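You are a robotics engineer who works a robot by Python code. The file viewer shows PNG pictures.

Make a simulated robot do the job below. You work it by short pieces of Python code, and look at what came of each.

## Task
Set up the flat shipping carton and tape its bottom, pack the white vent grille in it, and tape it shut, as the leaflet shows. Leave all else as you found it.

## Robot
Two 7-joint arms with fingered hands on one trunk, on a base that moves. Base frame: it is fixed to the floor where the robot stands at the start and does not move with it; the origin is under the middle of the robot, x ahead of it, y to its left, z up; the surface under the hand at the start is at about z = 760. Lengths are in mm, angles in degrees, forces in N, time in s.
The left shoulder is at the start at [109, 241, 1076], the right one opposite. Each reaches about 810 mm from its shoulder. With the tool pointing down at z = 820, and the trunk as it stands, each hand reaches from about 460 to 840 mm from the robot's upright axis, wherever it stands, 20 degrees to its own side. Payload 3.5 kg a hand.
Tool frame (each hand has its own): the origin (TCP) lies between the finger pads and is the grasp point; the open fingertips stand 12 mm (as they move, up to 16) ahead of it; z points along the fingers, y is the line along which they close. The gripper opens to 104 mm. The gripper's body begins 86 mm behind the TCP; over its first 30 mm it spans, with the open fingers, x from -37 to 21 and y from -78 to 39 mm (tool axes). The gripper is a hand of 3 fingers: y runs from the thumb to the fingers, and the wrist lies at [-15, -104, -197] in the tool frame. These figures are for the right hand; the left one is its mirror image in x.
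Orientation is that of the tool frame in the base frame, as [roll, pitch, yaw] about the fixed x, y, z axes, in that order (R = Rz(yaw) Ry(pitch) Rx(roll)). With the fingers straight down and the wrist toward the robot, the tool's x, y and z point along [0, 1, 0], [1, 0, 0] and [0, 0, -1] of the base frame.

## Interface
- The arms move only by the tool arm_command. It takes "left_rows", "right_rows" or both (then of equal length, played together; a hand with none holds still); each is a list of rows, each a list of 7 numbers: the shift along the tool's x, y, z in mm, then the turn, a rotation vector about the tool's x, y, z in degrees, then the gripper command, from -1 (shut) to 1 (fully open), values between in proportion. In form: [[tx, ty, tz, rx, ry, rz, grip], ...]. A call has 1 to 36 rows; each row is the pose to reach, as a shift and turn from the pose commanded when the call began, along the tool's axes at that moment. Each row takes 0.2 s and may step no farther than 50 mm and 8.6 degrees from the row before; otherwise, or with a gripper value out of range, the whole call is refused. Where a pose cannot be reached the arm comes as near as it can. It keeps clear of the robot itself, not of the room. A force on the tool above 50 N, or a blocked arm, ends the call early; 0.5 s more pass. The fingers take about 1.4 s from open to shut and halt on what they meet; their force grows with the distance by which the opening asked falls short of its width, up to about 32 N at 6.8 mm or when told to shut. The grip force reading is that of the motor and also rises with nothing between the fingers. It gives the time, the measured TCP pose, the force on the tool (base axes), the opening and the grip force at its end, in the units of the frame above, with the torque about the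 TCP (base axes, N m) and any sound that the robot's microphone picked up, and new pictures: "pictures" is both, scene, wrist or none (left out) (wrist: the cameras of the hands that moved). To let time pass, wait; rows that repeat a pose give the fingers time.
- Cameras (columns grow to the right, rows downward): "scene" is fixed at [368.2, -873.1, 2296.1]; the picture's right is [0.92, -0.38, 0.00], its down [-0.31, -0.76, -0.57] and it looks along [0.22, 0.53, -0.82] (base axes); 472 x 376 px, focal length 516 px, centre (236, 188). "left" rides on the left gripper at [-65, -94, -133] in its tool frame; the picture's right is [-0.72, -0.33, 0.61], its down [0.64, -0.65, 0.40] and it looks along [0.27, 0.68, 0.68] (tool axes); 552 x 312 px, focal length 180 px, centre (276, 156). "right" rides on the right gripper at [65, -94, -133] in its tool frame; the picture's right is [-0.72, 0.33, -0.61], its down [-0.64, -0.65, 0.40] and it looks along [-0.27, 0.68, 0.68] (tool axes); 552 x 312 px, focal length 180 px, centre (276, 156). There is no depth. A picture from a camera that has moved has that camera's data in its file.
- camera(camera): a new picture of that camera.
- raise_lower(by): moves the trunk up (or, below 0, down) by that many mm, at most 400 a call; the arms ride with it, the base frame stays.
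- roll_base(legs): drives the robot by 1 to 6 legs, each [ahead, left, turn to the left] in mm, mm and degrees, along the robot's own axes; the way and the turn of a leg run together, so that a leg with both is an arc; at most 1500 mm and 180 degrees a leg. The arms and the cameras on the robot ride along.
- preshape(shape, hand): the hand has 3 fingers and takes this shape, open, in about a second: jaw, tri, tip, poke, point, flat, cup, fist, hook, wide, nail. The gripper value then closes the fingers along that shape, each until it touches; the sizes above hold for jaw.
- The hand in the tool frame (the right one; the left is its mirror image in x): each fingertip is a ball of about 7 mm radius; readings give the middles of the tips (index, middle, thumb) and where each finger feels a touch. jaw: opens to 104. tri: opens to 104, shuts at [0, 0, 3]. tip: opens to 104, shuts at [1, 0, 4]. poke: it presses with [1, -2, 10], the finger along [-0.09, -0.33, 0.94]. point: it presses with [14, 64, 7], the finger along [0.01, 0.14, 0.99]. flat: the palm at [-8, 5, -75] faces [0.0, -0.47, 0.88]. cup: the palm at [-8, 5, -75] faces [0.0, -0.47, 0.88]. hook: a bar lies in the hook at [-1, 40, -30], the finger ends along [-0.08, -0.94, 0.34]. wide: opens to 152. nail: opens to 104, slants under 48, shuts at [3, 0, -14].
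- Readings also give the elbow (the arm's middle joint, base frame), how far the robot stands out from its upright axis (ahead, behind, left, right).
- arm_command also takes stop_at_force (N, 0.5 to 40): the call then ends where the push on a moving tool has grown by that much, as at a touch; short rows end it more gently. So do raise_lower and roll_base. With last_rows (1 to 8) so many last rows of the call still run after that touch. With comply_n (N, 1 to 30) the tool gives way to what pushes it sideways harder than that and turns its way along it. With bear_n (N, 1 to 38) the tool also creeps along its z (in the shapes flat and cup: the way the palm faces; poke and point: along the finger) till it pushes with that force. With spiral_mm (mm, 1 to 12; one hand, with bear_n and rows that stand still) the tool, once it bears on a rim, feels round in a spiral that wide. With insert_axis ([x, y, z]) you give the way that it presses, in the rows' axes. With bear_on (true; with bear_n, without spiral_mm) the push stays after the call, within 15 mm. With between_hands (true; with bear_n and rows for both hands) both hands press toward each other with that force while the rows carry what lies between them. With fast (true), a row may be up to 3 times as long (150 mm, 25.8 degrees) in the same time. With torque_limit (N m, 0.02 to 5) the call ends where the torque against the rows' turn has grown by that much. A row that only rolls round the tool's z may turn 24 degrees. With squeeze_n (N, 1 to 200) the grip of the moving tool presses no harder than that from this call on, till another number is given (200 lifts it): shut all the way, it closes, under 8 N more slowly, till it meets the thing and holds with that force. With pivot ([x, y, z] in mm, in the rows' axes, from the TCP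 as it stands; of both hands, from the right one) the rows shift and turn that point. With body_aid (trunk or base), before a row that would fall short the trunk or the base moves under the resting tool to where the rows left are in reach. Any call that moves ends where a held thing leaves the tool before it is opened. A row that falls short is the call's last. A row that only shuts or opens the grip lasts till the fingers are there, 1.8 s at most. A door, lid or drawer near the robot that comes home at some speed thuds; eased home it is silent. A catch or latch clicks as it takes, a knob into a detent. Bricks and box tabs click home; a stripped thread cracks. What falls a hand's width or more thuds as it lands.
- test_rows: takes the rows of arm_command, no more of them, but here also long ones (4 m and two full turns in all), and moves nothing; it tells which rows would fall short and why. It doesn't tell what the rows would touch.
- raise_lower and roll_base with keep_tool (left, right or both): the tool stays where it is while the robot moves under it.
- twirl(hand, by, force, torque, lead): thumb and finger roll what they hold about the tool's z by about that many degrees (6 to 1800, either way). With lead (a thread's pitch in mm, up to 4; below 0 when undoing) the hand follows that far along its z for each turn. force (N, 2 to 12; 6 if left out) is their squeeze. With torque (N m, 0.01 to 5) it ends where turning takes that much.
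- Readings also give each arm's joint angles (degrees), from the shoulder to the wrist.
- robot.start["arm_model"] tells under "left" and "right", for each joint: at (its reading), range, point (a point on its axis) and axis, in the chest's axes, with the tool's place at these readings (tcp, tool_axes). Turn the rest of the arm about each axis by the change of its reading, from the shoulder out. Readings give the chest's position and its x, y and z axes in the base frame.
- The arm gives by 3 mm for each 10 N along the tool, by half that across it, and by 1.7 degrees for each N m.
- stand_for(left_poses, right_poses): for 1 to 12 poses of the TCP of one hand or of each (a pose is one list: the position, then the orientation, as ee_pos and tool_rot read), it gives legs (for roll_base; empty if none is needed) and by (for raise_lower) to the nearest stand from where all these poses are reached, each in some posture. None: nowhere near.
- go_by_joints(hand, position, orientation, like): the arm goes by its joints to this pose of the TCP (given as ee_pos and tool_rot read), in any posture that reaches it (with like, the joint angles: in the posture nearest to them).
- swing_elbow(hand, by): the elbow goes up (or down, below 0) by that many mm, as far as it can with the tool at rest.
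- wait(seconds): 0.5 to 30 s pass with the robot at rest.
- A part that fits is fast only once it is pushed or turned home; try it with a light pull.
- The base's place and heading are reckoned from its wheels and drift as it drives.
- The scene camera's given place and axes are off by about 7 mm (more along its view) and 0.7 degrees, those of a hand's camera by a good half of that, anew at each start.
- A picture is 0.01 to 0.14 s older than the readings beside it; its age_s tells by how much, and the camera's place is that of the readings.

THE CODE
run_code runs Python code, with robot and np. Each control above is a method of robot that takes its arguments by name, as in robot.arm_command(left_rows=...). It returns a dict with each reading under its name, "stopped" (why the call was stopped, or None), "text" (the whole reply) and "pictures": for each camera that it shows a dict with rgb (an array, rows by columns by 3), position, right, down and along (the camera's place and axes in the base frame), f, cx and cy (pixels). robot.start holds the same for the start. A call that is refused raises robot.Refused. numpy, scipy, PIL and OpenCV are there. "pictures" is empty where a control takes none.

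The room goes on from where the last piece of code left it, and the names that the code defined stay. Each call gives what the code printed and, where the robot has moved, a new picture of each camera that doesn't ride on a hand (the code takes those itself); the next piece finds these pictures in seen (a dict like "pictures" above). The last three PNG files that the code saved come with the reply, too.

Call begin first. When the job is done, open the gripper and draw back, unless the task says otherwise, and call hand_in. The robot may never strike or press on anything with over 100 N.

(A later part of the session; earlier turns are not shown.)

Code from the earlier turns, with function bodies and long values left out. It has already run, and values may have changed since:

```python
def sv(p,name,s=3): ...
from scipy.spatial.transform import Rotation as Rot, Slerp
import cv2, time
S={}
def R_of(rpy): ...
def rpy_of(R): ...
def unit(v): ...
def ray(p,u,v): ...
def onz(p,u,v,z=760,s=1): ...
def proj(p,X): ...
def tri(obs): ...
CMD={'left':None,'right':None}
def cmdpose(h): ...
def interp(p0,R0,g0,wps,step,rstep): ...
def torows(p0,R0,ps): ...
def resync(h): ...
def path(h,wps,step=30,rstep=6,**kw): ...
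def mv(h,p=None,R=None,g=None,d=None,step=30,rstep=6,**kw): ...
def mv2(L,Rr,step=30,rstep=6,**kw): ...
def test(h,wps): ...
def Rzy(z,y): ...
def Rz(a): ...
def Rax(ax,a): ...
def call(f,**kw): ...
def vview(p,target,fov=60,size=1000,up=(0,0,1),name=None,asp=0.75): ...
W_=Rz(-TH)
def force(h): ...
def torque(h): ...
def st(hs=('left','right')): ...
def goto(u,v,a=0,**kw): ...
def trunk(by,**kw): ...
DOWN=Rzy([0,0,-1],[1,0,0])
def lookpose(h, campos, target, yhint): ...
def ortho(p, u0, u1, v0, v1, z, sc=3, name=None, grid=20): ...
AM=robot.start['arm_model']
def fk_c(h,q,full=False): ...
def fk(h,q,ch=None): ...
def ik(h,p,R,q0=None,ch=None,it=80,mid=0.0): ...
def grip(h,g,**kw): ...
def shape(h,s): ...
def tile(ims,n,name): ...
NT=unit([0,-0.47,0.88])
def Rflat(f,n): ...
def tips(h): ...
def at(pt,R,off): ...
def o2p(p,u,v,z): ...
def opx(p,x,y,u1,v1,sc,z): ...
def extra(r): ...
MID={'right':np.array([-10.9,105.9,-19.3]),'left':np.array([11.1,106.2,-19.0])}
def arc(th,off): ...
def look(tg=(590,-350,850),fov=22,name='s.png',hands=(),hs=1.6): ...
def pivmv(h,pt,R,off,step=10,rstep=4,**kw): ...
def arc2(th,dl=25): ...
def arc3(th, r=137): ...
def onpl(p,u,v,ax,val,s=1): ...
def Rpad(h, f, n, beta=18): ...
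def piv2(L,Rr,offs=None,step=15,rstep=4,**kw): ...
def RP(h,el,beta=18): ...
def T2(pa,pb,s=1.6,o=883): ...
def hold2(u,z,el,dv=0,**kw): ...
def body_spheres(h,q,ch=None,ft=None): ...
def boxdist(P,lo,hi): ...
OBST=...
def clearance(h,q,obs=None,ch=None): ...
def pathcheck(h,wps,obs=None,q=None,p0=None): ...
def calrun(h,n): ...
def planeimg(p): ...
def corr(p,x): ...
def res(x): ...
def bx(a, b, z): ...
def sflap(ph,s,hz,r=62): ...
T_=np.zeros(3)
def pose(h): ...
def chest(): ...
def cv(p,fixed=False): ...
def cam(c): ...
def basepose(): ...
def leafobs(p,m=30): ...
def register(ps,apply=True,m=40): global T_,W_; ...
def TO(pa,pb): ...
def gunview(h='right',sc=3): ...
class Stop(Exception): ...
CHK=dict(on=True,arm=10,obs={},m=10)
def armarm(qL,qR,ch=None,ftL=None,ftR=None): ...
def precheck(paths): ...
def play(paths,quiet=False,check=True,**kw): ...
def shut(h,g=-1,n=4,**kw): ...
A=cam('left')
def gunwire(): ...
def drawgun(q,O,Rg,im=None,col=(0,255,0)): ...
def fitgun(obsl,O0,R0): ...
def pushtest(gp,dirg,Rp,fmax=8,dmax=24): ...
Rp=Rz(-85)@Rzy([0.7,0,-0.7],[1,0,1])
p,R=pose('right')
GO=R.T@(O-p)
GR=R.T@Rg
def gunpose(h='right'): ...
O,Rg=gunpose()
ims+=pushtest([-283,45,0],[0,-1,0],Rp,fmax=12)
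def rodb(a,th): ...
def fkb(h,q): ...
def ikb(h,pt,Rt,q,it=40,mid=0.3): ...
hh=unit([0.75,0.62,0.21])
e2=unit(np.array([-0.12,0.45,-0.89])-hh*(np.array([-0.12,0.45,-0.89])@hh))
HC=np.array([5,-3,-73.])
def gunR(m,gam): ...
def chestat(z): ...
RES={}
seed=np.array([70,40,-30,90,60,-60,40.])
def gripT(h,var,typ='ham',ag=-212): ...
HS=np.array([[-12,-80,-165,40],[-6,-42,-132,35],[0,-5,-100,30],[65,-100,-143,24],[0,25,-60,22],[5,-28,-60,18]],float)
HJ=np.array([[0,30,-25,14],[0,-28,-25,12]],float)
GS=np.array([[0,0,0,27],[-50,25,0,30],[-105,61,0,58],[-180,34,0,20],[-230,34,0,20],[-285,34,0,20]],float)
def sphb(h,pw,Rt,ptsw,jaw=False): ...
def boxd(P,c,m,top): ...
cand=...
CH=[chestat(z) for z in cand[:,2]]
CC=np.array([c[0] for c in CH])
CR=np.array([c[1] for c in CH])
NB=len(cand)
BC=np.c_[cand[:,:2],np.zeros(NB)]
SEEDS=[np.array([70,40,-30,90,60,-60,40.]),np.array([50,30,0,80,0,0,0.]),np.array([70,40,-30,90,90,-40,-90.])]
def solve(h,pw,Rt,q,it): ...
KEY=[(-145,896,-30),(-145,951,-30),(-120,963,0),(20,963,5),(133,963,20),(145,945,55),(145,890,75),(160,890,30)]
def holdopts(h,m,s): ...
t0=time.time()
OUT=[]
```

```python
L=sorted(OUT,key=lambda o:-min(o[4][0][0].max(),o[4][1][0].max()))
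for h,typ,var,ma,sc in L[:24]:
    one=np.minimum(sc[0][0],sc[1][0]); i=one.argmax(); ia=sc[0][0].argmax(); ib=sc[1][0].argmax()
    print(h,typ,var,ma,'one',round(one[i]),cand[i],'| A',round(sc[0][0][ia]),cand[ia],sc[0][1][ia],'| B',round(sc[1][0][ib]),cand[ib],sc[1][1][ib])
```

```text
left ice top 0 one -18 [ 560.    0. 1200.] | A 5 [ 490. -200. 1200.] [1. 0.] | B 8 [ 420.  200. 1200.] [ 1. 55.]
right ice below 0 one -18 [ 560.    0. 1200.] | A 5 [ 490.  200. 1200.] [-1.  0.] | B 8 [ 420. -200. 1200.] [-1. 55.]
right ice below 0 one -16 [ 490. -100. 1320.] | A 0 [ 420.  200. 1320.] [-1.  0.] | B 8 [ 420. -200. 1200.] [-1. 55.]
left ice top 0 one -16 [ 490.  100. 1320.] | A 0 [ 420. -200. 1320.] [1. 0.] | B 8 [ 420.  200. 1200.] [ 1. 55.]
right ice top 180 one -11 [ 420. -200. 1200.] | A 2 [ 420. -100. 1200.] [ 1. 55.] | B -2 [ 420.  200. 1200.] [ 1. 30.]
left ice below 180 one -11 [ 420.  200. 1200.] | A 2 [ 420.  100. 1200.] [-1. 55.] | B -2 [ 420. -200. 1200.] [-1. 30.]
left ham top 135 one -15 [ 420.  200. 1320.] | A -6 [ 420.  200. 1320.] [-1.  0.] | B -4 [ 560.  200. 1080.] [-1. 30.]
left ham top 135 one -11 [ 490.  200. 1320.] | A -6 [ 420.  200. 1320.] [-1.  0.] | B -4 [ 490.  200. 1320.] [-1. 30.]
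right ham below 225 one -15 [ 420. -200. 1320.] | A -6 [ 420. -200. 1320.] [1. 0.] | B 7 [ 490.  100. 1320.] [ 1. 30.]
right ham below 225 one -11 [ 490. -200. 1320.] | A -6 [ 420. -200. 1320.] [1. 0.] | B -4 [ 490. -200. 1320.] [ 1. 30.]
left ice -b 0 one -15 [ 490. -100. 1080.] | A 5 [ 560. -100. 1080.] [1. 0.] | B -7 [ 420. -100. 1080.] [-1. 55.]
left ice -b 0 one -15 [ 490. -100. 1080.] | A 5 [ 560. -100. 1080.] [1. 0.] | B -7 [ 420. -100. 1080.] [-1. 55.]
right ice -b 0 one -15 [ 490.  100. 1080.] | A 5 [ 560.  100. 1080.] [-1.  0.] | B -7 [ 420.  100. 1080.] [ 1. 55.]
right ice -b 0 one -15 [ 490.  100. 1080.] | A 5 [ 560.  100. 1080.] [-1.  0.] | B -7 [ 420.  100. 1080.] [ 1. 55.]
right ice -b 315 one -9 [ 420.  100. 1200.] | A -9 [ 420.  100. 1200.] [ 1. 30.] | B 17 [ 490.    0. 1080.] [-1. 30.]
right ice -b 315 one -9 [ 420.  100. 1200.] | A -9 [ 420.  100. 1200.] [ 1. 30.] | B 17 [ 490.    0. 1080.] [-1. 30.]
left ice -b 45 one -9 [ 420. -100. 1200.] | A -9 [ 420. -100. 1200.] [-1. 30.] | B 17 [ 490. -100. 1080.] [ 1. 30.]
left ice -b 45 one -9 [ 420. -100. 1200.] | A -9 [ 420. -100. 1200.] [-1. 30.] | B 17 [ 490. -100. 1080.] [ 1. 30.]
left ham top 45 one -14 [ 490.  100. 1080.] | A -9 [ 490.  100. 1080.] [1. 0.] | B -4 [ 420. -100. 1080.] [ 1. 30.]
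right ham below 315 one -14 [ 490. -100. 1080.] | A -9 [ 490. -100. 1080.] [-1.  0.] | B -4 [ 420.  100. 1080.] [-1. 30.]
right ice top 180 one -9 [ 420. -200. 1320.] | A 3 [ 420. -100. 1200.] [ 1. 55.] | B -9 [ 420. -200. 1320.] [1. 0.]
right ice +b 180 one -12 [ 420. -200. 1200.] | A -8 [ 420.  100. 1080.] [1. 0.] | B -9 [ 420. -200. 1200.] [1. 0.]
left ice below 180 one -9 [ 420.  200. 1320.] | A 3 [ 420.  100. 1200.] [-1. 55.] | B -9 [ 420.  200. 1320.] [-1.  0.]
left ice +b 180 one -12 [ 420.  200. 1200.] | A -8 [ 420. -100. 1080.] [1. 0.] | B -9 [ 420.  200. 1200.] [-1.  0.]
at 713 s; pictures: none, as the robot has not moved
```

```python
CUP=np.array([[19.2,99.2,-28.9],[-10,109.8,-23.6],[52.3,43.5,-35.9]])
def cupframe(h,az,tilt=0):
    T=CUP*([1,1,1] if h=='right' else [-1,1,1]); n=unit(np.cross(T[0]-T[2],T[1]-T[2])); n=n*np.sign(n@NT)
    w=unit((T[0]+T[1])/2-T[2]); c=((T[0]+T[1])/2+T[2])/2
    d=Rz(az)@np.array([1,0,0.]); dn=np.array([0,0,-1.])
    return np.stack([d,dn,np.cross(d,dn)],1)@np.stack([w,n,np.cross(w,n)],1).T,c
R,c=cupframe('right',0); print('wrist rel',R@(np.array([-15,-104,-197])-c),'cam',R@(np.array([65,-94,-133])-c),'mound',R@(np.array([5,-30,-80])-c))
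HCUP=np.array([[0,60,-48,20],[5,100,-26,22],[45,35,-42,12]],float)
def sphb(h,pw,Rt,ptsw,extra=None):
    H=np.vstack([HS[:4],extra]) if extra is not None else HS
    L=H[:,:3]*([1,1,1] if h=='right' else [-1,1,1]); P=[pw[:,None]+(L@Rt.T)[None]]; r=list(H[:,3])
    for i,j,n,rr in((1,3,4,52),(3,5,6,48)):
        t=np.linspace(0,1,n)[None,:,None]; P.append(ptsw[:,i,None]*(1-t)+ptsw[:,j,None]*t); r+=[rr]*n
    return np.concatenate(P,1),np.array(r)
def holdopts(h,m,ss,ma,azs):
    out=[]
    for s in ss:
      for base in(90,-90):
        for da in azs:
            az=(ma+base+da+180)%360-180
            if abs(az)>100: continue
            Rt,c=cupframe(h,az); pw=BC+m*s+[0,0,958]-Rt@c
            q,mg,pts=solve(h,pw,Rt,np.tile(SEEDS[0],(NB,1)),24); P,r=sphb(h,pw,Rt,pts,HCUP)
            if mg.max()>5: out.append((s,az,mg,P,r))
    return out
KEY=[(-145,896,-10),(-145,951,-10),(-120,963,0),(-40,963,5),(133,963,30),(145,945,55),(145,890,68),(155,890,32)]
def search(ma,h,typ,var,HO,KEY=KEY,gt=None):
    m=Rz(ma)@np.array([1,0,0.]); go,gr=gt or gripT(h,var,typ); q=np.tile(SEEDS[0],(NB,1)); K=[]
    for k,(s,z,g) in enumerate(KEY):
        Rg_=gunR(m,g); Rt=Rg_@gr.T; Ow=BC+[0,0,z]+m*s; pw=Ow-Rt@go
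        q,mg,pts=solve(h,pw,Rt,q,26 if k==0 else 12); P,r=sphb(h,pw,Rt,pts)
        cl=(boxd(P,BC,m,951)-r).min(1)
        P=np.concatenate([P,Ow[:,None]+(GS[:,:3]@Rg_.T)[None]],1); r=np.r_[r,GS[:,3]]
        hs=np.r_[0:6,16:22]; ch=(np.linalg.norm(P[:,hs,:2]-CC[:,None,:2],axis=2)-r[hs]-120).min(1)
        K.append((np.minimum(np.minimum(mg,cl/2),ch/2),P,r,q))
    sc=[]
    for ph,ks in((0,K[:4]),(1,K[3:])):
        base=np.min([k[0] for k in ks],0); b=np.full(NB,-99.); arg=np.zeros((NB,2))
        if base.max()>0:
          for s,az,mg,P2,r2 in HO[ph]:
            kk=ks if ph==0 else ks[1:]
            d=np.min([(np.linalg.norm(k[1][:,:,None]-P2[:,None],axis=3)-k[2][:,None]-r2[None]).min((1,2)) for k in kk],0)
            v=np.minimum(np.minimum(base,mg),d/2); arg[v>b]=(s,az); b=np.maximum(b,v)
        sc.append((b,arg,base))
    return sc,K
t0=time.time(); OUT=[]
for ma in range(0,360,30):
  m=Rz(ma)@np.array([1,0,0.])
  for h,o in(('right','left'),('left','right')):
    HO=[holdopts(o,m,(40,90),ma,(-35,0,35)),holdopts(o,m,(-90,),ma,(-60,-30,0,30,60))]
    for typ in('ham','ice'):
      for var in('top','+b','-b'):
        OUT.append((h,typ,var,ma,search(ma,h,typ,var,HO)[0]))
print(time.time()-t0)
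def show(OUT,n=20):
  for key in(lambda o:-np.minimum(o[4][0][0],o[4][1][0]).max(),lambda o:-min(o[4][0][0].max(),o[4][1][0].max())):
    print()
    for h,typ,var,ma,sc in sorted(OUT,key=key)[:n]:
        one=np.minimum(sc[0][0],sc[1][0]); i=one.argmax(); ia=sc[0][0].argmax(); ib=sc[1][0].argmax()
        print(h,typ,var,ma,'one',round(one[i]),cand[i],sc[0][1][i],sc[1][1][i],'| A',round(sc[0][0][ia]),cand[ia],sc[0][1][ia],'| B',round(sc[1][0][ib]),cand[ib],sc[1][1][ib])
show(OUT,12)
```

```text
wrist rel [-133.1 -124.6  166.9] cam [-166.3  -64.3   90.4] mound [-73.  -77.1  49.9]
55.977845191955566

left ham top 120 one 10 [ 490.  100. 1320.] [90. -5.] [-90. -30.] | A 21 [ 420.  100. 1320.] [90. -5.] | B 32 [ 700.  100. 1080.] [-90.   0.]
left ham top 90 one 9 [ 420.    0. 1320.] [90.  0.] [-90.  30.] | A 9 [ 420.    0. 1320.] [90.  0.] | B 26 [ 490.  100. 1080.] [-90.  60.]
right ice -b 330 one 4 [ 490.    0. 1080.] [ 40. -85.] [-90.  60.] | A 5 [ 420.    0. 1320.] [ 40. -85.] | B 22 [ 420.  100. 1080.] [-90. -90.]
left ice -b 30 one 4 [ 490.    0. 1080.] [40. 85.] [-90.  60.] | A 5 [ 420.    0. 1320.] [40. 85.] | B 22 [ 420. -100. 1080.] [-90.  90.]
right ice top 210 one 4 [ 420.    0. 1200.] [ 90. -60.] [-90. -90.] | A 7 [ 420.    0. 1200.] [ 90. -60.] | B 6 [ 630. -100. 1080.] [-90. -30.]
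right ice top 150 one 4 [ 420.    0. 1320.] [40. 25.] [-90. -60.] | A 7 [ 490.  100. 1200.] [ 90. -85.] | B 4 [ 420.    0. 1320.] [-90. -60.]
left ice top 30 one 3 [ 490.    0. 1080.] [40. 85.] [-90.  60.] | A 5 [ 420.    0. 1320.] [40. 85.] | B 18 [ 490.    0. 1200.] [-90.  60.]
right ice top 90 one 1 [ 490. -200. 1200.] [ 40. -35.] [-90.   0.] | A 7 [ 490. -100. 1320.] [ 40. -35.] | B 3 [ 490. -200. 1200.] [-90.   0.]
right ham +b 240 one 1 [ 420. -300. 1200.] [ 40. -30.] [-90. -60.] | A 1 [ 420. -300. 1200.] [ 40. -30.] | B 15 [ 490. -300. 1200.] [-90. -30.]
left ham +b 120 one 1 [ 420.  300. 1200.] [40. 30.] [-90.   0.] | A 1 [ 420.  300. 1200.] [40. 30.] | B 15 [ 490.  300. 1200.] [-90.   0.]
left ice top 90 one -1 [ 560.  200. 1080.] [90.  0.] [-90. -30.] | A -1 [ 560.  200. 1080.] [90.  0.] | B 20 [ 560.  300. 1200.] [-90.  30.]
right ice top 180 one -1 [ 420. -200. 1320.] [ 90. -90.] [-90. -30.] | A 8 [ 420. -300. 1320.] [ 90. -55.] | B 14 [ 630.  100. 1080.] [-90. -30.]

left ham top 120 one 10 [ 490.  100. 1320.] [90. -5.] [-90. -30.] | A 21 [ 420.  100. 1320.] [90. -5.] | B 32 [ 700.  100. 1080.] [-90.   0.]
left ham -b 120 one -7 [ 490.  100. 1200.] [40. -5.] [-90. -30.] | A 10 [ 420.  200. 1320.] [90. 30.] | B 10 [ 420.    0. 1320.] [-90. -30.]
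right ham -b 240 one -7 [ 490. -100. 1200.] [ 40. -30.] [-90. -60.] | A 10 [ 420. -200. 1320.] [ 90. -30.] | B 10 [ 420.    0. 1320.] [-90. -60.]
left ham top 90 one 9 [ 420.    0. 1320.] [90.  0.] [-90.  30.] | A 9 [ 420.    0. 1320.] [90.  0.] | B 26 [ 490.  100. 1080.] [-90.  60.]
right ice top 180 one -1 [ 420. -200. 1320.] [ 90. -90.] [-90. -30.] | A 8 [ 420. -300. 1320.] [ 90. -55.] | B 14 [ 630.  100. 1080.] [-90. -30.]
left ice top 0 one -8 [ 490.  100. 1200.] [40. 55.] [-90.  30.] | A 16 [ 490.  100. 1320.] [40. 55.] | B 7 [ 420. -100. 1080.] [-90.  60.]
right ice top 210 one 4 [ 420.    0. 1200.] [ 90. -60.] [-90. -90.] | A 7 [ 420.    0. 1200.] [ 90. -60.] | B 6 [ 630. -100. 1080.] [-90. -30.]
left ice top 30 one 3 [ 490.    0. 1080.] [40. 85.] [-90.  60.] | A 5 [ 420.    0. 1320.] [40. 85.] | B 18 [ 490.    0. 1200.] [-90.  60.]
right ice -b 330 one 4 [ 490.    0. 1080.] [ 40. -85.] [-90.  60.] | A 5 [ 420.    0. 1320.] [ 40. -85.] | B 22 [ 420.  100. 1080.] [-90. -90.]
left ice -b 30 one 4 [ 490.    0. 1080.] [40. 85.] [-90.  60.] | A 5 [ 420.    0. 1320.] [40. 85.] | B 22 [ 420. -100. 1080.] [-90.  90.]
left ham top 150 one -6 [ 560.  200. 1320.] [40. 25.] [-90.   0.] | A 21 [ 490.  200. 1200.] [90. 25.] | B 5 [ 630.    0. 1320.] [-90.   0.]
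right ice top 150 one 4 [ 420.    0. 1320.] [40. 25.] [-90. -60.] | A 7 [ 490.  100. 1200.] [ 90. -85.] | B 4 [ 420.    0. 1320.] [-90. -60.]
at 713 s; pictures: none, as the robot has not moved
```

```python
mv('left',[420,560,980],Rz(-40)@DOWN,g=1,quiet=True)
goto(-280,400,0)
A=cam('left');B=cam('right'); register([A]); st()
goL,grL=gripT('left','top','ham',-220)
for yaw in(-30,-15,0,15):
  for v in(150,250,350):
    Rg_=Rz(yaw); Hh=np.array([325,v,790.]); Ow=Hh-Rg_@np.array([-163,34,0])
    Rt=Rg_@GR.T; q,e,_=ik('right',Ow-Rt@GO,Rt,mid=0.3)
    Rt2=Rg_@grL.T; q2,e2_,_=ik('left',Ow-Rt2@goL,Rt2,mid=0.3)
    print(yaw,v,q.round(),round(e),clearance('right',q,{'t':OBST['table']}),'|',q2.round(),round(e2_))
```

```text
>> the left forearm leant on something, up to 54 N | hardest press of base, trunk or arm so far: 31 N | stops so far: 1 | stopped in row 7 (left hand): the arm was blocked; the commanded pose is now the measured one
Traceback (most recent call last):
  File "code84", line 2, in <module>
    mv('left',[420,560,980],Rz(-40)@DOWN,g=1,quiet=True)
    ~~^^^^^^^^^^^^^^^^^^^^^^^^^^^^^^^^^^^^^^^^^^^^^^^^^^
  File "code3", line 54, in mv
    return path(h,[(p,R,g)],step,rstep,**kw)
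  File "code3", line 49, in path
    return play({h:interp(p0,R0,G[h],wps,step,rstep)},**kw)
  File "code67", line 22, in play
    if r['stopped'] and ('left the tool' in r['text'] or 'stop_at_force' not in kw and 'torque_limit' not in kw): raise Stop(str(r['stopped']))
                                                                                                                  ^^^^^^^^^^^^^^^^^^^^^^^^^^^^^
Stop: stopped in row 7 (left hand): the arm was blocked; the commanded pose is now the measured one
at 715 s; hardest press of base, trunk or arm so far: 31 N; pictures: scene
```

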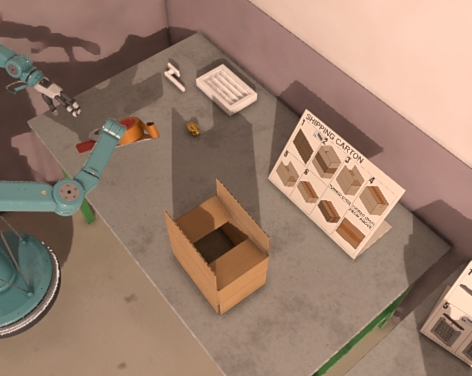

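```python
st(); print(fk('left',S['left_joint angles'])[2], W_@np.array(S['left_elbow'])+T_, S['stands out'], basepose())
C=cam('scene'); sv(C,'a.png',3)
for px in[(503,80),(510,135),(95,352),(300,255),(597,96),(90,362)]:
    print(px,onz(C,*px,0,3),onz(C,*px,762,3))
```

```text
left p [434.  431.6 890.9] z [0.11, -0.42, -0.9] y [0.41, -0.81, 0.43] F [ 0.4 -1.2 -0.3] T [0.0, -0.02, 0.01] w 98.3 gf 0.1 j [ 104   44 -107  108  103  -12  -14]
  right p [468.5 270.6 790.1] z [0.0, -0.0, -1.0] y [-0.1, 0.99, -0.0] F [-0.7 -0.2 -4.7] T [0.15, 0.39, -0.01] w 0.0 gf 0.0 j [ 75  30 -64  72  97 -75 -64]
[[   3.1  573.1 1103.4]
 [   2.9  640.1 1103.4]
 [  67.5  703.5 1104.8]
 [ 237.6  831.8 1100.1]
 [ 301.1  768.2 1073.8]
 [ 382.2  605.2 1022.2]
 [ 400.7  560.1  996.7]] [ 236.5  829.4 1102.9] [640.0, 240.0, 501.0, 447.0] [-94.2 401.6   0.1]
(503, 80) [1552.4 1585.     0. ] [1074.8  744.5  762. ]
(510, 135) [1459.5 1422.1    0. ] [1012.7  635.6  762. ]
(95, 352) [ 458.4 1405.     0. ] [343.6 624.3 762. ]
(300, 255) [ 910.1 1387.2    0. ] [645.4 612.3 762. ]
(597, 96) [1686.9 1408.2    0. ] [1164.7  626.4  762. ]
(90, 362) [ 439.  1387.2    0. ] [330.6 612.3 762. ]
at 715 s; hardest press of base, trunk or arm so far: 31 N; pictures: a.png
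```

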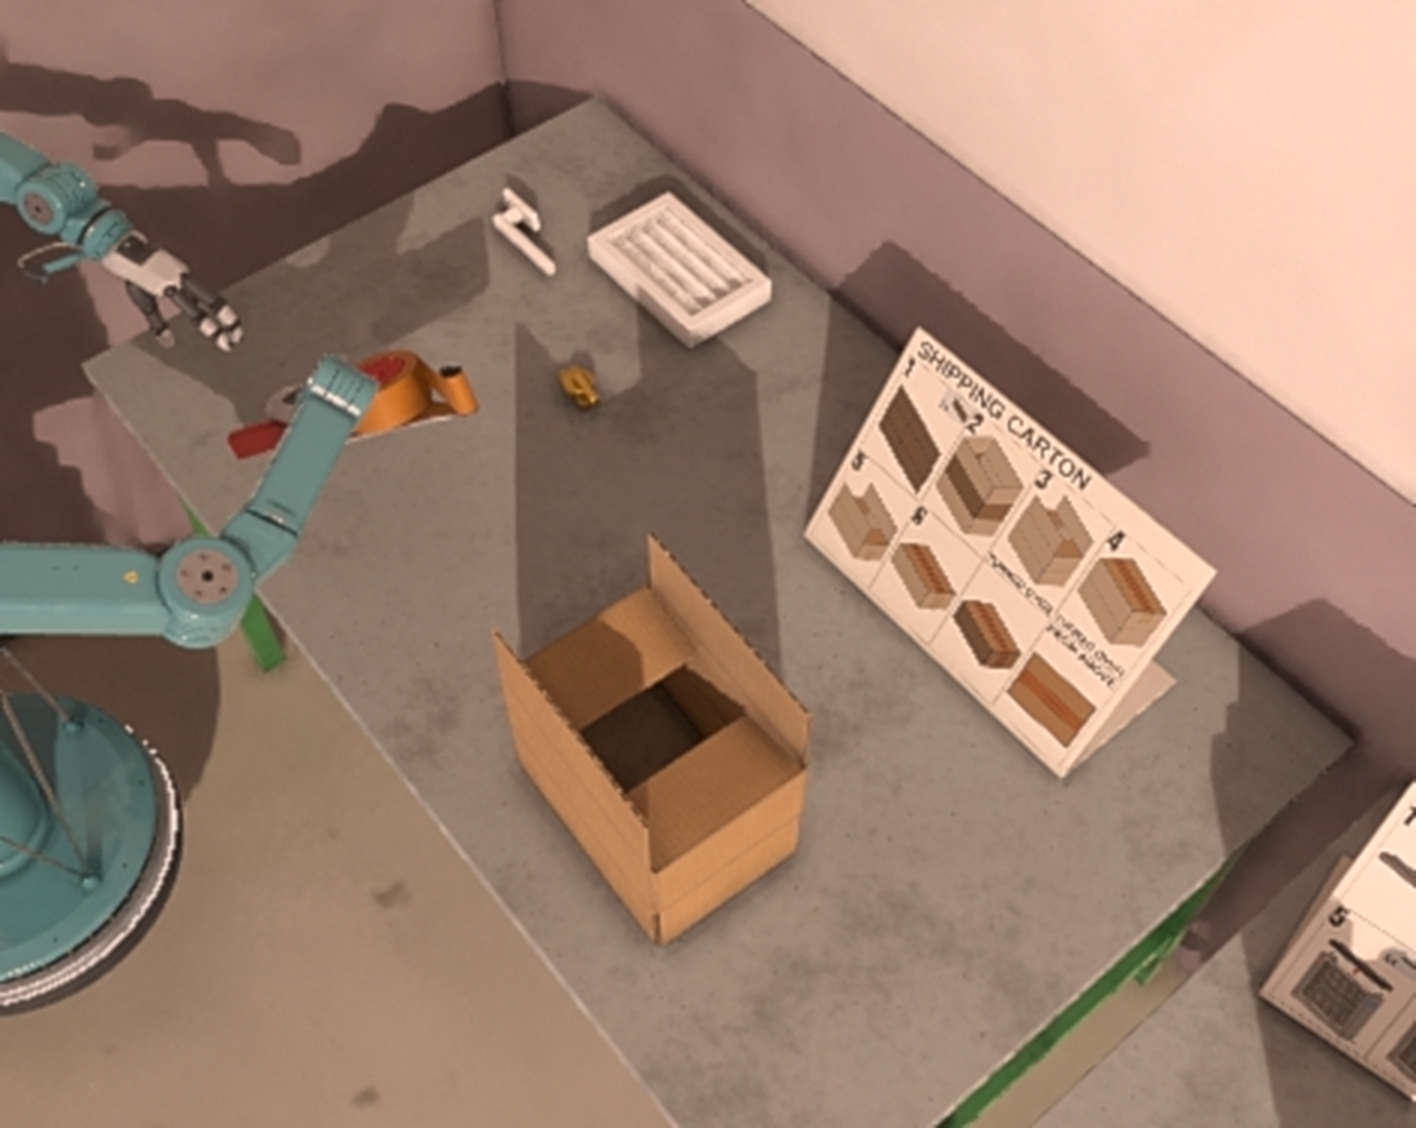

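```python
OBST['lwall']=([-2000,890,0],[2000,1200,2500]); OBST['bwall']=([1175,-2000,0],[1500,2000,2500]); OBST['table']=([322,-780,700],[1190,630,762])
CHK['obs']={k:OBST[k] for k in('box','leaf','lwall','bwall')}
def precheck(paths):
    q={h:np.array(S[h+'_joint angles'],float) for h in('left','right')}; n=len(next(iter(paths.values())))
    d0=armarm(q['left'],q['right'])[0]
    for i in sorted(set(list(range(0,n,max(1,n//8)))+[n-1])):
        for h,ps in paths.items():
            q[h],e1,e2=ik(h,ps[i][0],ps[i][1],q[h],it=25)
            if e1>8 or e2>4: raise Stop(f'{h} unreachable {e1:.0f} {e2:.0f} row {i}/{n} {q[h]}')
            P,r,t=body_spheres(h,q[h]); arm=np.array([x in('upper','fore') for x in t])
            for k,b in list(CHK['obs'].items())+[('table',OBST['table'])]:
                d=boxdist(P,*b)-r
                if k=='table': d=np.where(arm,d,99)
                if k.endswith('wall'): d=d-60
                if d.min()<CHK['m']: raise Stop(f'{h} {t[d.argmin()]} near {k}: {d.min():.0f} row {i}/{n}')
        d=armarm(q['left'],q['right'])
        if d[0]<min(CHK['arm'],d0-2): raise Stop(f'arms close {d} row {i}/{n}')
call('roll_base',legs=[[0,-60,0],[-190,-110,0]]); CMD['left']=CMD['right']=None; print(basepose())
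mv('left',[270,420,1000],Rz(-40)@DOWN,g=1,quiet=True)
A=cam('left');B=cam('right'); register([A]); st()
goL,grL=gripT('left','top','ham',-220)
for yaw in(-30,-15,0,15):
  for v in(100,200,300):
    Rg_=Rz(yaw); Hh=np.array([325,v,790.]); Ow=Hh-Rg_@np.array([-163,34,0])
    Rt=Rg_@GR.T; q,e,_=ik('right',Ow-Rt@GO,Rt,mid=0.3)
    Rt2=Rg_@grL.T; q2,e2_,_=ik('left',Ow-Rt2@goL,Rt2,mid=0.3)
    print(yaw,v,q.round(),round(e),clearance('right',q,{'t':OBST['table']}),'|',q2.round(),round(e2_))
```

```text
>> hardest press of base, trunk or arm so far: 31 N | stops so far: 1
[-286.8  222.2    0.2]
   >> hardest press of base, trunk or arm so far: 31 N | stops so far: 1
register n [64] shift [18.19, 13.68, -0.55] sd [2.94, 5.42, 0.26] med px 0.17
  left p [ 289.9  429.  1000.1] z [-0.0, 0.0, -1.0] y [0.76, -0.65, -0.0] F [ 0.2  0.5 -0.6] T [0.02, -0.03, 0.0] w 98.3 gf 0.0 j [ 138   52 -117  105  105  -49    9]
  right p [296.6 103.2 791.2] z [0.0, -0.0, -1.0] y [-0.09, 1.0, -0.01] F [ 0.5 -0.1 -5.3] T [0.16, 0.37, -0.02] w 0.0 gf 0.1 j [ 75  30 -63  72  96 -76 -64]
-30 100 [ 59.  19. -45.  52. 107. -77. -99.] 0 {'t': 17} | [ 67. -20. -96.  53.  -3. -93. 100.] 0
-30 200 [ 62.   8. -49.  47. 104. -69. -96.] 0 {'t': 17} | [  75.    1. -104.   80.    5. -100.  107.] 0
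-30 300 [  69.  -10.  -52.   25.  106.  -64. -102.] 0 {'t': 17} | [  73.   20. -102.   97.   -1.  -98.  105.] 0
-15 100 [  69.   12.  -52.   31.  111.  -92. -115.] 0 {'t': 26} | [  63.  -21.  -88.   50.   -8. -105.  102.] 46
-15 200 [  72.   -3.  -48.   19.  104.  -87. -115.] 0 {'t': 26} | [  77.  -10. -108.   67.   19. -107.  117.] 0
-15 300 [  71.  -12.  -52.   19.  105.  -78. -110.] 22 {'t': 42} | [  81.    8. -112.   88.   18. -108.  122.] 0
0 100 [  77.    3.  -59.    7.  109. -107. -133.] 15 {'t': 35} | [  64.  -21.  -85.   49.   -4. -113.  110.] 84
0 200 [  73.   -1.  -58.   23.  109.  -97. -120.] 24 {'t': 43} | [  67.  -21.  -90.   45.    2. -112.  111.] 0
0 300 [  73.  -11.  -58.   19.  108.  -89. -116.] 45 {'t': 54} | [  87.   -4. -119.   75.   40. -111.  134.] 0
15 100 [  76.    9.  -69.   25.  114. -110. -133.] 31 {'t': 40} | [  78.  -21. -104.   51.   35. -113.  132.] 98
15 200 [  76.   -1.  -64.   22.  110. -106. -127.] 44 {'t': 47} | [  78.  -21. -107.   45.   37. -113.  129.] 31
15 300 [  76.  -11.  -63.   19.  108. -100. -123.] 66 {'t': 60} | [  85.  -13. -119.   56.   52. -113.  137.] 0
at 720 s; hardest press of base, trunk or arm so far: 31 N; pictures: scene
```

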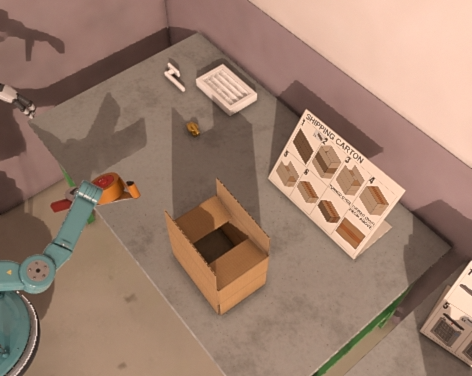

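```python
_extra=extra
def extra(r): return [l for l in _extra(r) if not(l.startswith('hardest press of base, trunk or arm so far: 31 N') or l.startswith('stops so far'))]
def gunto(h,Ow,Rg_,step=12,rstep=4,piv=(-200,34,0),**kw):
    Rt=Rg_@GR.T; pv=np.array(piv,float); return pivmv(h,np.array(Ow)+Rg_@pv,Rt,GO+GR@pv,step=step,rstep=rstep,**kw)
mv('right',d=[0,0,90],quiet=True); trunk(-70)
mv('left',[230,480,1000],Rz(-30)@DOWN,quiet=True)
Rg_=Rz(-30); Hh=np.array([325,200,790.]); Ow=Hh-Rg_@np.array([-163,34,0])
gunto('right',Ow+[0,0,35],Rg_)
A=cam('left');B=cam('right'); O,Rg=gunpose()
qa=vview(A,Hh+[30,0,20],60,800); qb=vview(B,Hh+[0,0,20],90,800)
tile([drawgun(qa,O,Rg),drawgun(qb,O,Rg)],2,'a.png')
tile([ortho(p,240,420,60,420,762,2.4) for p in(A,B)],2,'b.png')
```

```text
chest [-180.3  242.2 1036.2] [-133.0, 621.0]
  right p [286.3 262.8 763.3] z [0.02, 0.46, -0.89] y [-0.22, 0.87, 0.45] F [-0.2 -0.9 -4.2] T [0.29, 0.38, 0.02] w 0.0 gf 0.1 j [ 62  12 -37  77  91 -76 -70]
at 727 s; hardest press of base, trunk or arm so far: 31 N; pictures: scene, a.png, b.png
```

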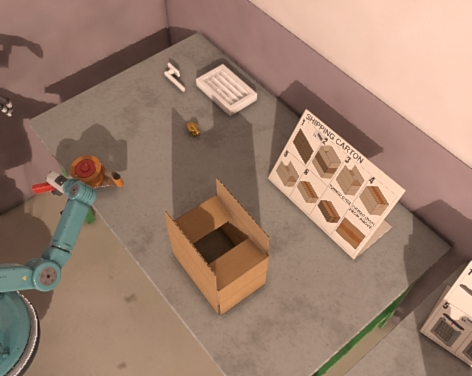

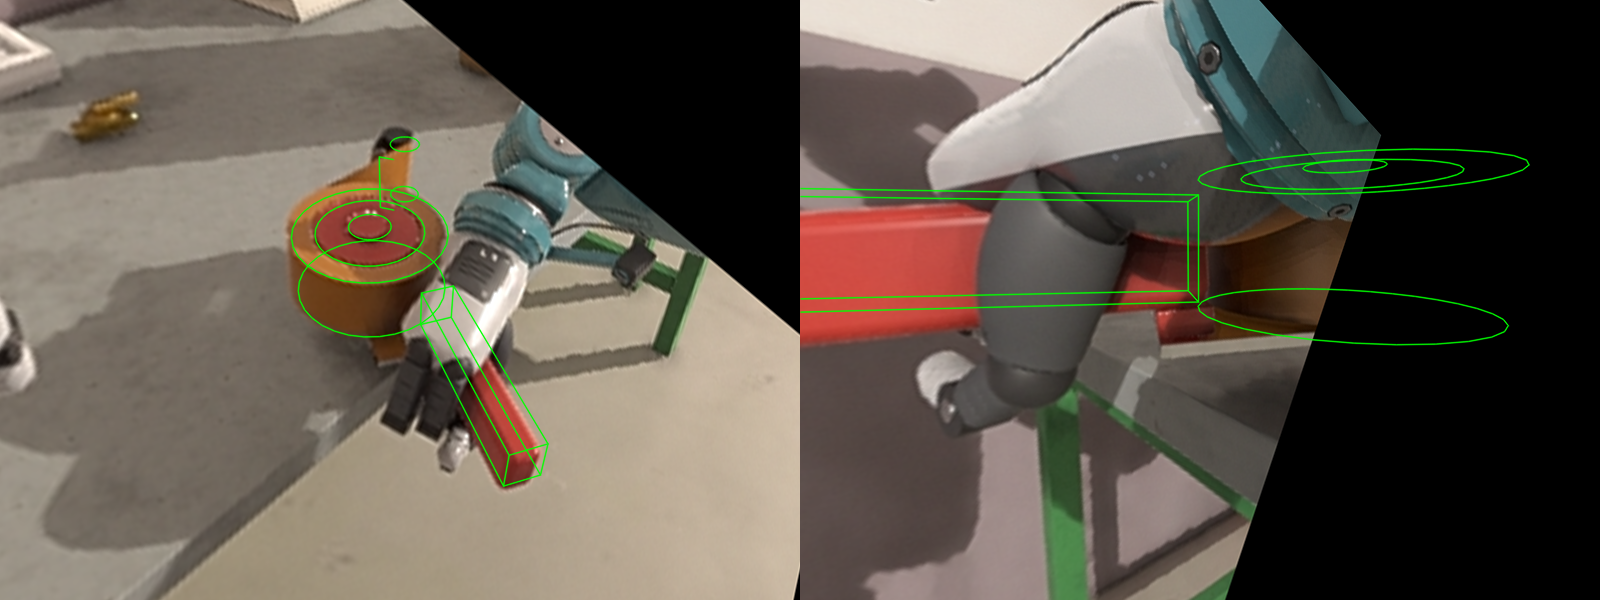

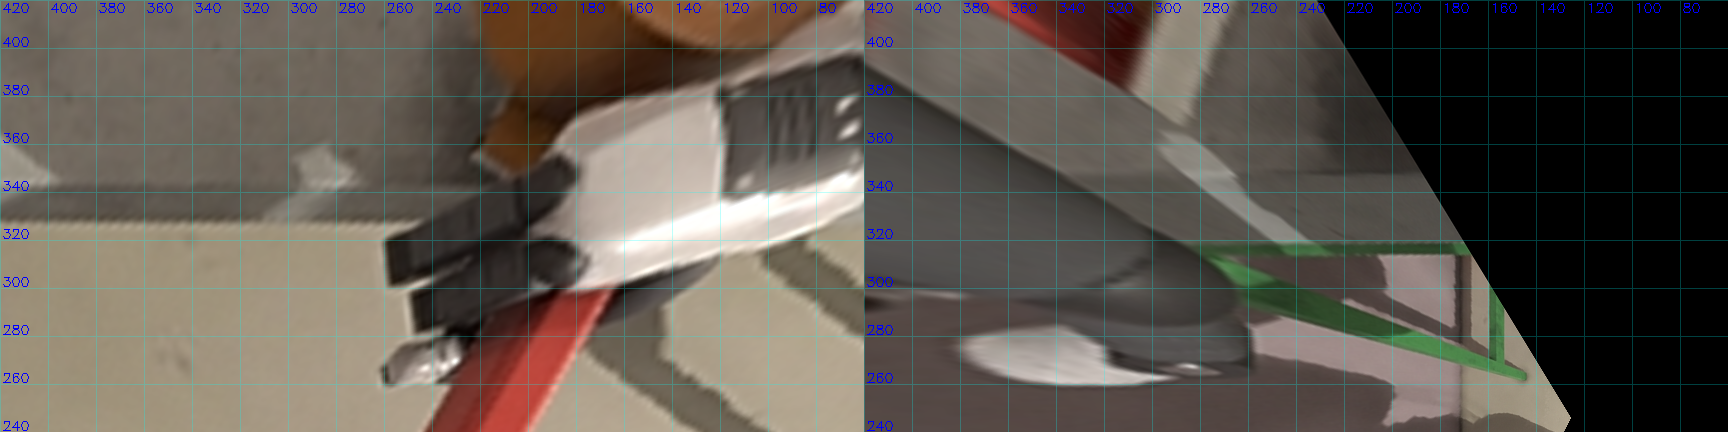

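```python
T_=T_+[-19,0,0]; CMD['left']=CMD['right']=None
Hh=np.array([319,200,790.]); Ow=Hh-Rg_@np.array([-163,34,0])
gunto('right',Ow+[0,0,20],Rg_,quiet=True)
for dz in range(16,-12,-2):
    gunto('right',Ow+[0,0,dz],Rg_,quiet=True,step=3); call('wait',seconds=0.5)
    f=force('right'); print(dz,f,[round(float(t),2) for t in torque('right')])
    if f[2]>-0.3: break
A=cam('left');B=cam('right'); O,Rg=gunpose()
qa=vview(A,Hh+[30,0,20],60,800); qb=vview(B,Hh+[0,0,20],90,800)
tile([drawgun(qa,O,Rg),drawgun(qb,O,Rg)],2,'a.png')
```

```text
16 [ 0.  -0.3 -4.4] [0.29, 0.38, -0.01]
14 [-0.2 -0.5 -4.2] [0.22, 0.37, 0.03]
12 [ 0.2 -0.3 -3.4] [0.24, 0.37, -0.02]
10 [ 0.4  0.2 -3.8] [0.25, 0.36, 0.02]
8 [-0.8  0.1 -4.3] [0.3, 0.33, -0.04]
6 [ 0.3 -0.2 -3.8] [0.24, 0.36, -0.01]
4 [ 0.5 -0.5 -4.9] [0.27, 0.35, 0.02]
2 [-0.3  0.2 -3.8] [0.28, 0.39, -0.03]
0 [ 0.  -0.6 -2.6] [0.11, 0.27, -0.02]
-2 [-0.2  0.6  2.9] [-0.05, 0.09, -0.03]
at 739 s; hardest press of base, trunk or arm so far: 31 N; pictures: scene, a.png
```

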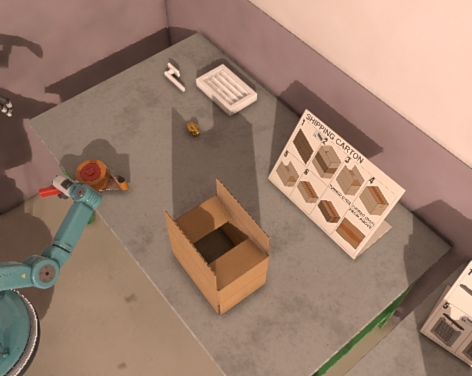

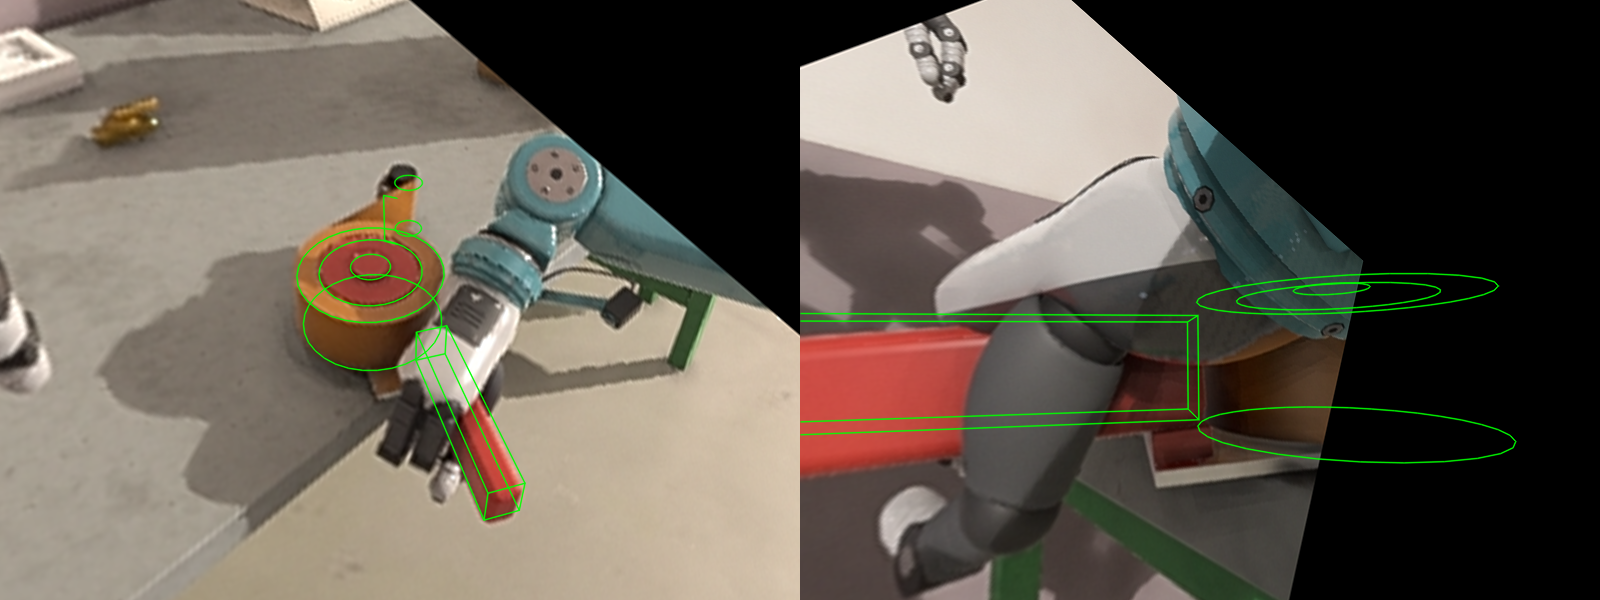

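```python
gunto('right',Ow+[0,0,-0.5],Rg_,quiet=True,step=3)
shape('right','jaw'); call('wait',seconds=1); st('right')
p,R=pose('right'); CMD['right']=None
mv('right',p-R[:,2]*30,step=4,stop_at_force=4)
A=cam('left'); vview(A,Hh+[30,0,20],60,800,name='a.png')
```

```text
right p [282.9 263.  727.6] z [0.02, 0.46, -0.89] y [-0.21, 0.87, 0.44] F [ 0.2 -0.4  3.8] T [-0.08, 0.04, -0.01] w 96.8 gf 0.0 j [ 62   9 -37  67  91 -75 -78]
  right p [283.1 250.  752.1] z [0.02, 0.46, -0.89] y [-0.21, 0.87, 0.44] F [ 1.   0.8 -1.3] T [0.01, -0.01, 0.0] w 96.8 gf 0.0 j [ 63  12 -36  72  92 -77 -74]
at 744 s; hardest press of base, trunk or arm so far: 31 N; pictures: scene, a.png
```

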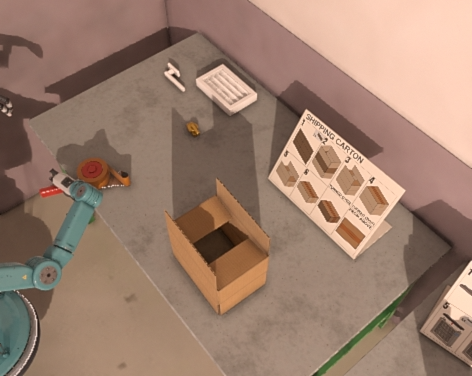

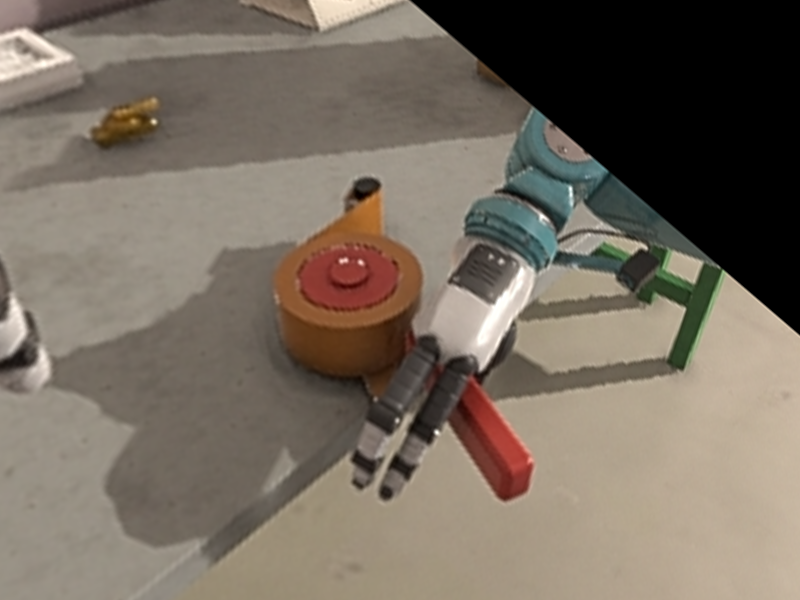

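```python
p,R=cmdpose('right')
mv('right',p-R[:,2]*70,step=6,stop_at_force=4,quiet=True)
mv('right',d=[0,-20,110],step=15,quiet=True)
mv('right',[280,30,1000],DOWN,quiet=True)
A=cam('left');B=cam('right');C=cam('scene')
tile([ortho(p,180,520,40,320,810,2) for p in(A,B,C)],3,'a.png')
trunk(170)
mv2(([280,470,1160],DOWN),([280,0,1160],DOWN),quiet=True)
goto(-280,-350,0); goto(0,-350,0); st()
```

```text
chest [-242.5  244.3 1209.5] [-303.0, 451.0]
base [-278.8 -364.9   -0.1]
base [  -0.4 -348.2    0.1]
  left p [ 563.9 -114.  1160.2] z [0.0, 0.01, -1.0] y [1.0, 0.0, 0.0] F [ 0.1 -0.8 -1.2] T [0.01, 0.02, 0.01] w 98.3 gf 0.1 j [  90   41  -50   99   59 -101   44]
  right p [ 570.  -583.  1160.8] z [-0.0, -0.0, -1.0] y [1.0, 0.0, -0.0] F [-0.7  1.2  0.1] T [-0.01, 0.04, 0.0] w 96.8 gf 0.0 j [  88   38  -45   97   56 -104   40]
at 766 s; hardest press of base, trunk or arm so far: 31 N; pictures: scene, a.png
```

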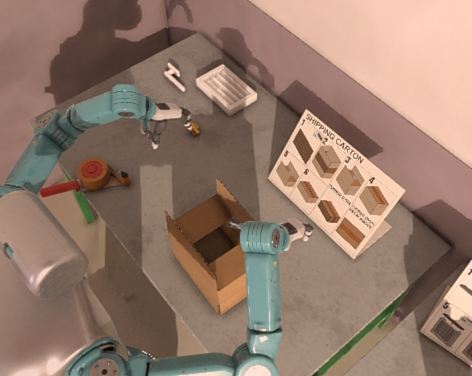

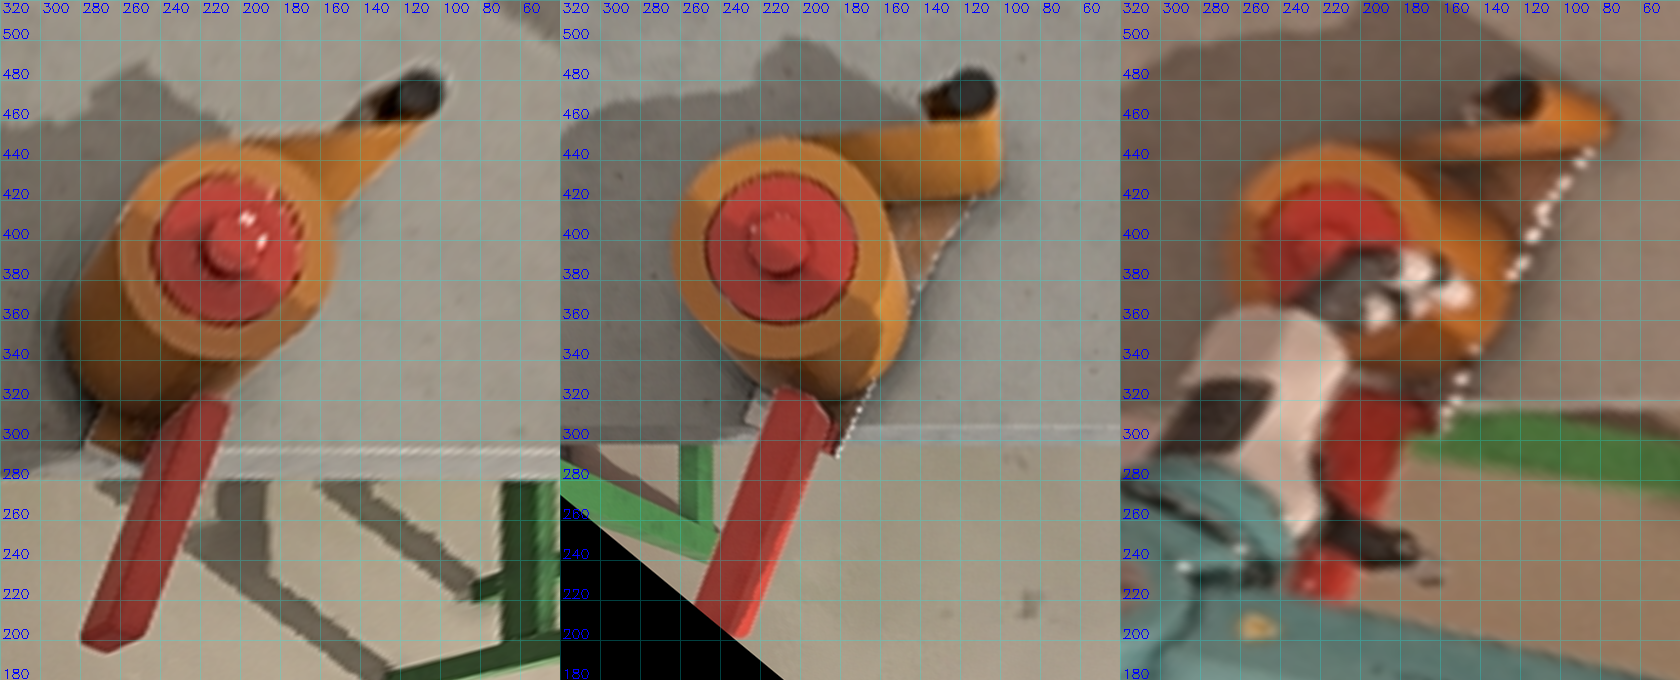

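```python
OBST['gun']=([190,90,762],[490,290,825]); CHK['obs']['gun']=OBST['gun']
shape('left','flat');shape('right','flat')
RLv=Rpad('left',[0.7,0,-0.7],[0,-1,0]); RRv=Rpad('right',[0.7,0,-0.7],[0,1,0])
piv2(([620,-140,1100],RLv),([620,-560,1100],RRv),step=25,rstep=6,quiet=True)
A=cam('left');B=cam('right'); register([A,B]); A=cam('left');B=cam('right')
tile([ortho(p,400,680,-540,-180,1039,2.4) for p in(A,B)],2,'a.png')
print(chest())
def lflap(ph,s,hz,r=62,b=0):
    t=np.radians(ph); return bx(s*(91-r*np.sin(t)+9*np.cos(t)),b,hz+r*np.cos(t)+9*np.sin(t))
for nm,h,s,f,n in[('L far','left',1,[-0.2,-0.9,-1],[-1,-0.5,0]),('L far2','left',1,[0.0,-1.5,-1],[-0.5,-0.5,-0.5]),('L far3','left',1,[-0.15,-1.2,-1],[0,-1,1]),('R near','right',-1,[0.7,0.4,-1],[-1,0,0]),('R near2','right',-1,[0.7,0.7,-1],[0,1,0]),('R near3','right',-1,[1.2,0.7,-1],[0,0.5,-1])]:
    R=Rflat(f,n); q=None
    for ph in(0,90):
        q,e,_=ik(h,at(lflap(ph,s,950,b=s*15),R,MID[h]),R,q,mid=0.3); print(nm,ph,q.round(),round(e))
```

```text
register n [82, 73] shift [7.35, 1.97, 1.21] sd [0.16, 1.46, 0.08] med px 0.2
(array([  54., -346., 1209.]), array([[ 1. , -0. ,  0.1],
       [ 0. ,  1. ,  0. ],
       [-0.1,  0. ,  1. ]]))
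L far 0 [  90.    3.  -44.   20.  100. -112.   38.] 53
L far 90 [  88.   -1.  -64.    9.  116. -112.   27.] 2
L far2 0 [  88.    5.  -46.   19.   98. -109.   -8.] 31
L far2 90 [ 78.  18. -63.  48. 116. -97.   0.] 0
L far3 0 [ 86.   2. -27.  11. 102. -93.  92.] 1
L far3 90 [ 58.  17. -31.  63. 107. -82. 111.] 0
R near 0 [ 92.  36. -75. 133.  84. -82. 100.] 0
R near 90 [ 88.  36. -82. 119.  79. -73.  85.] 0
R near2 0 [ 30.  22. -21. 142.  60. -84. 136.] 7
R near2 90 [ 28.  22. -22. 127.  61. -75. 121.] 0
R near3 0 [ 82.  40. -74. 142.  63. -79.  97.] 13
R near3 90 [ 75.  43. -78. 131.  56. -68.  86.] 0
at 775 s; hardest press of base, trunk or arm so far: 31 N; pictures: scene, a.png
```

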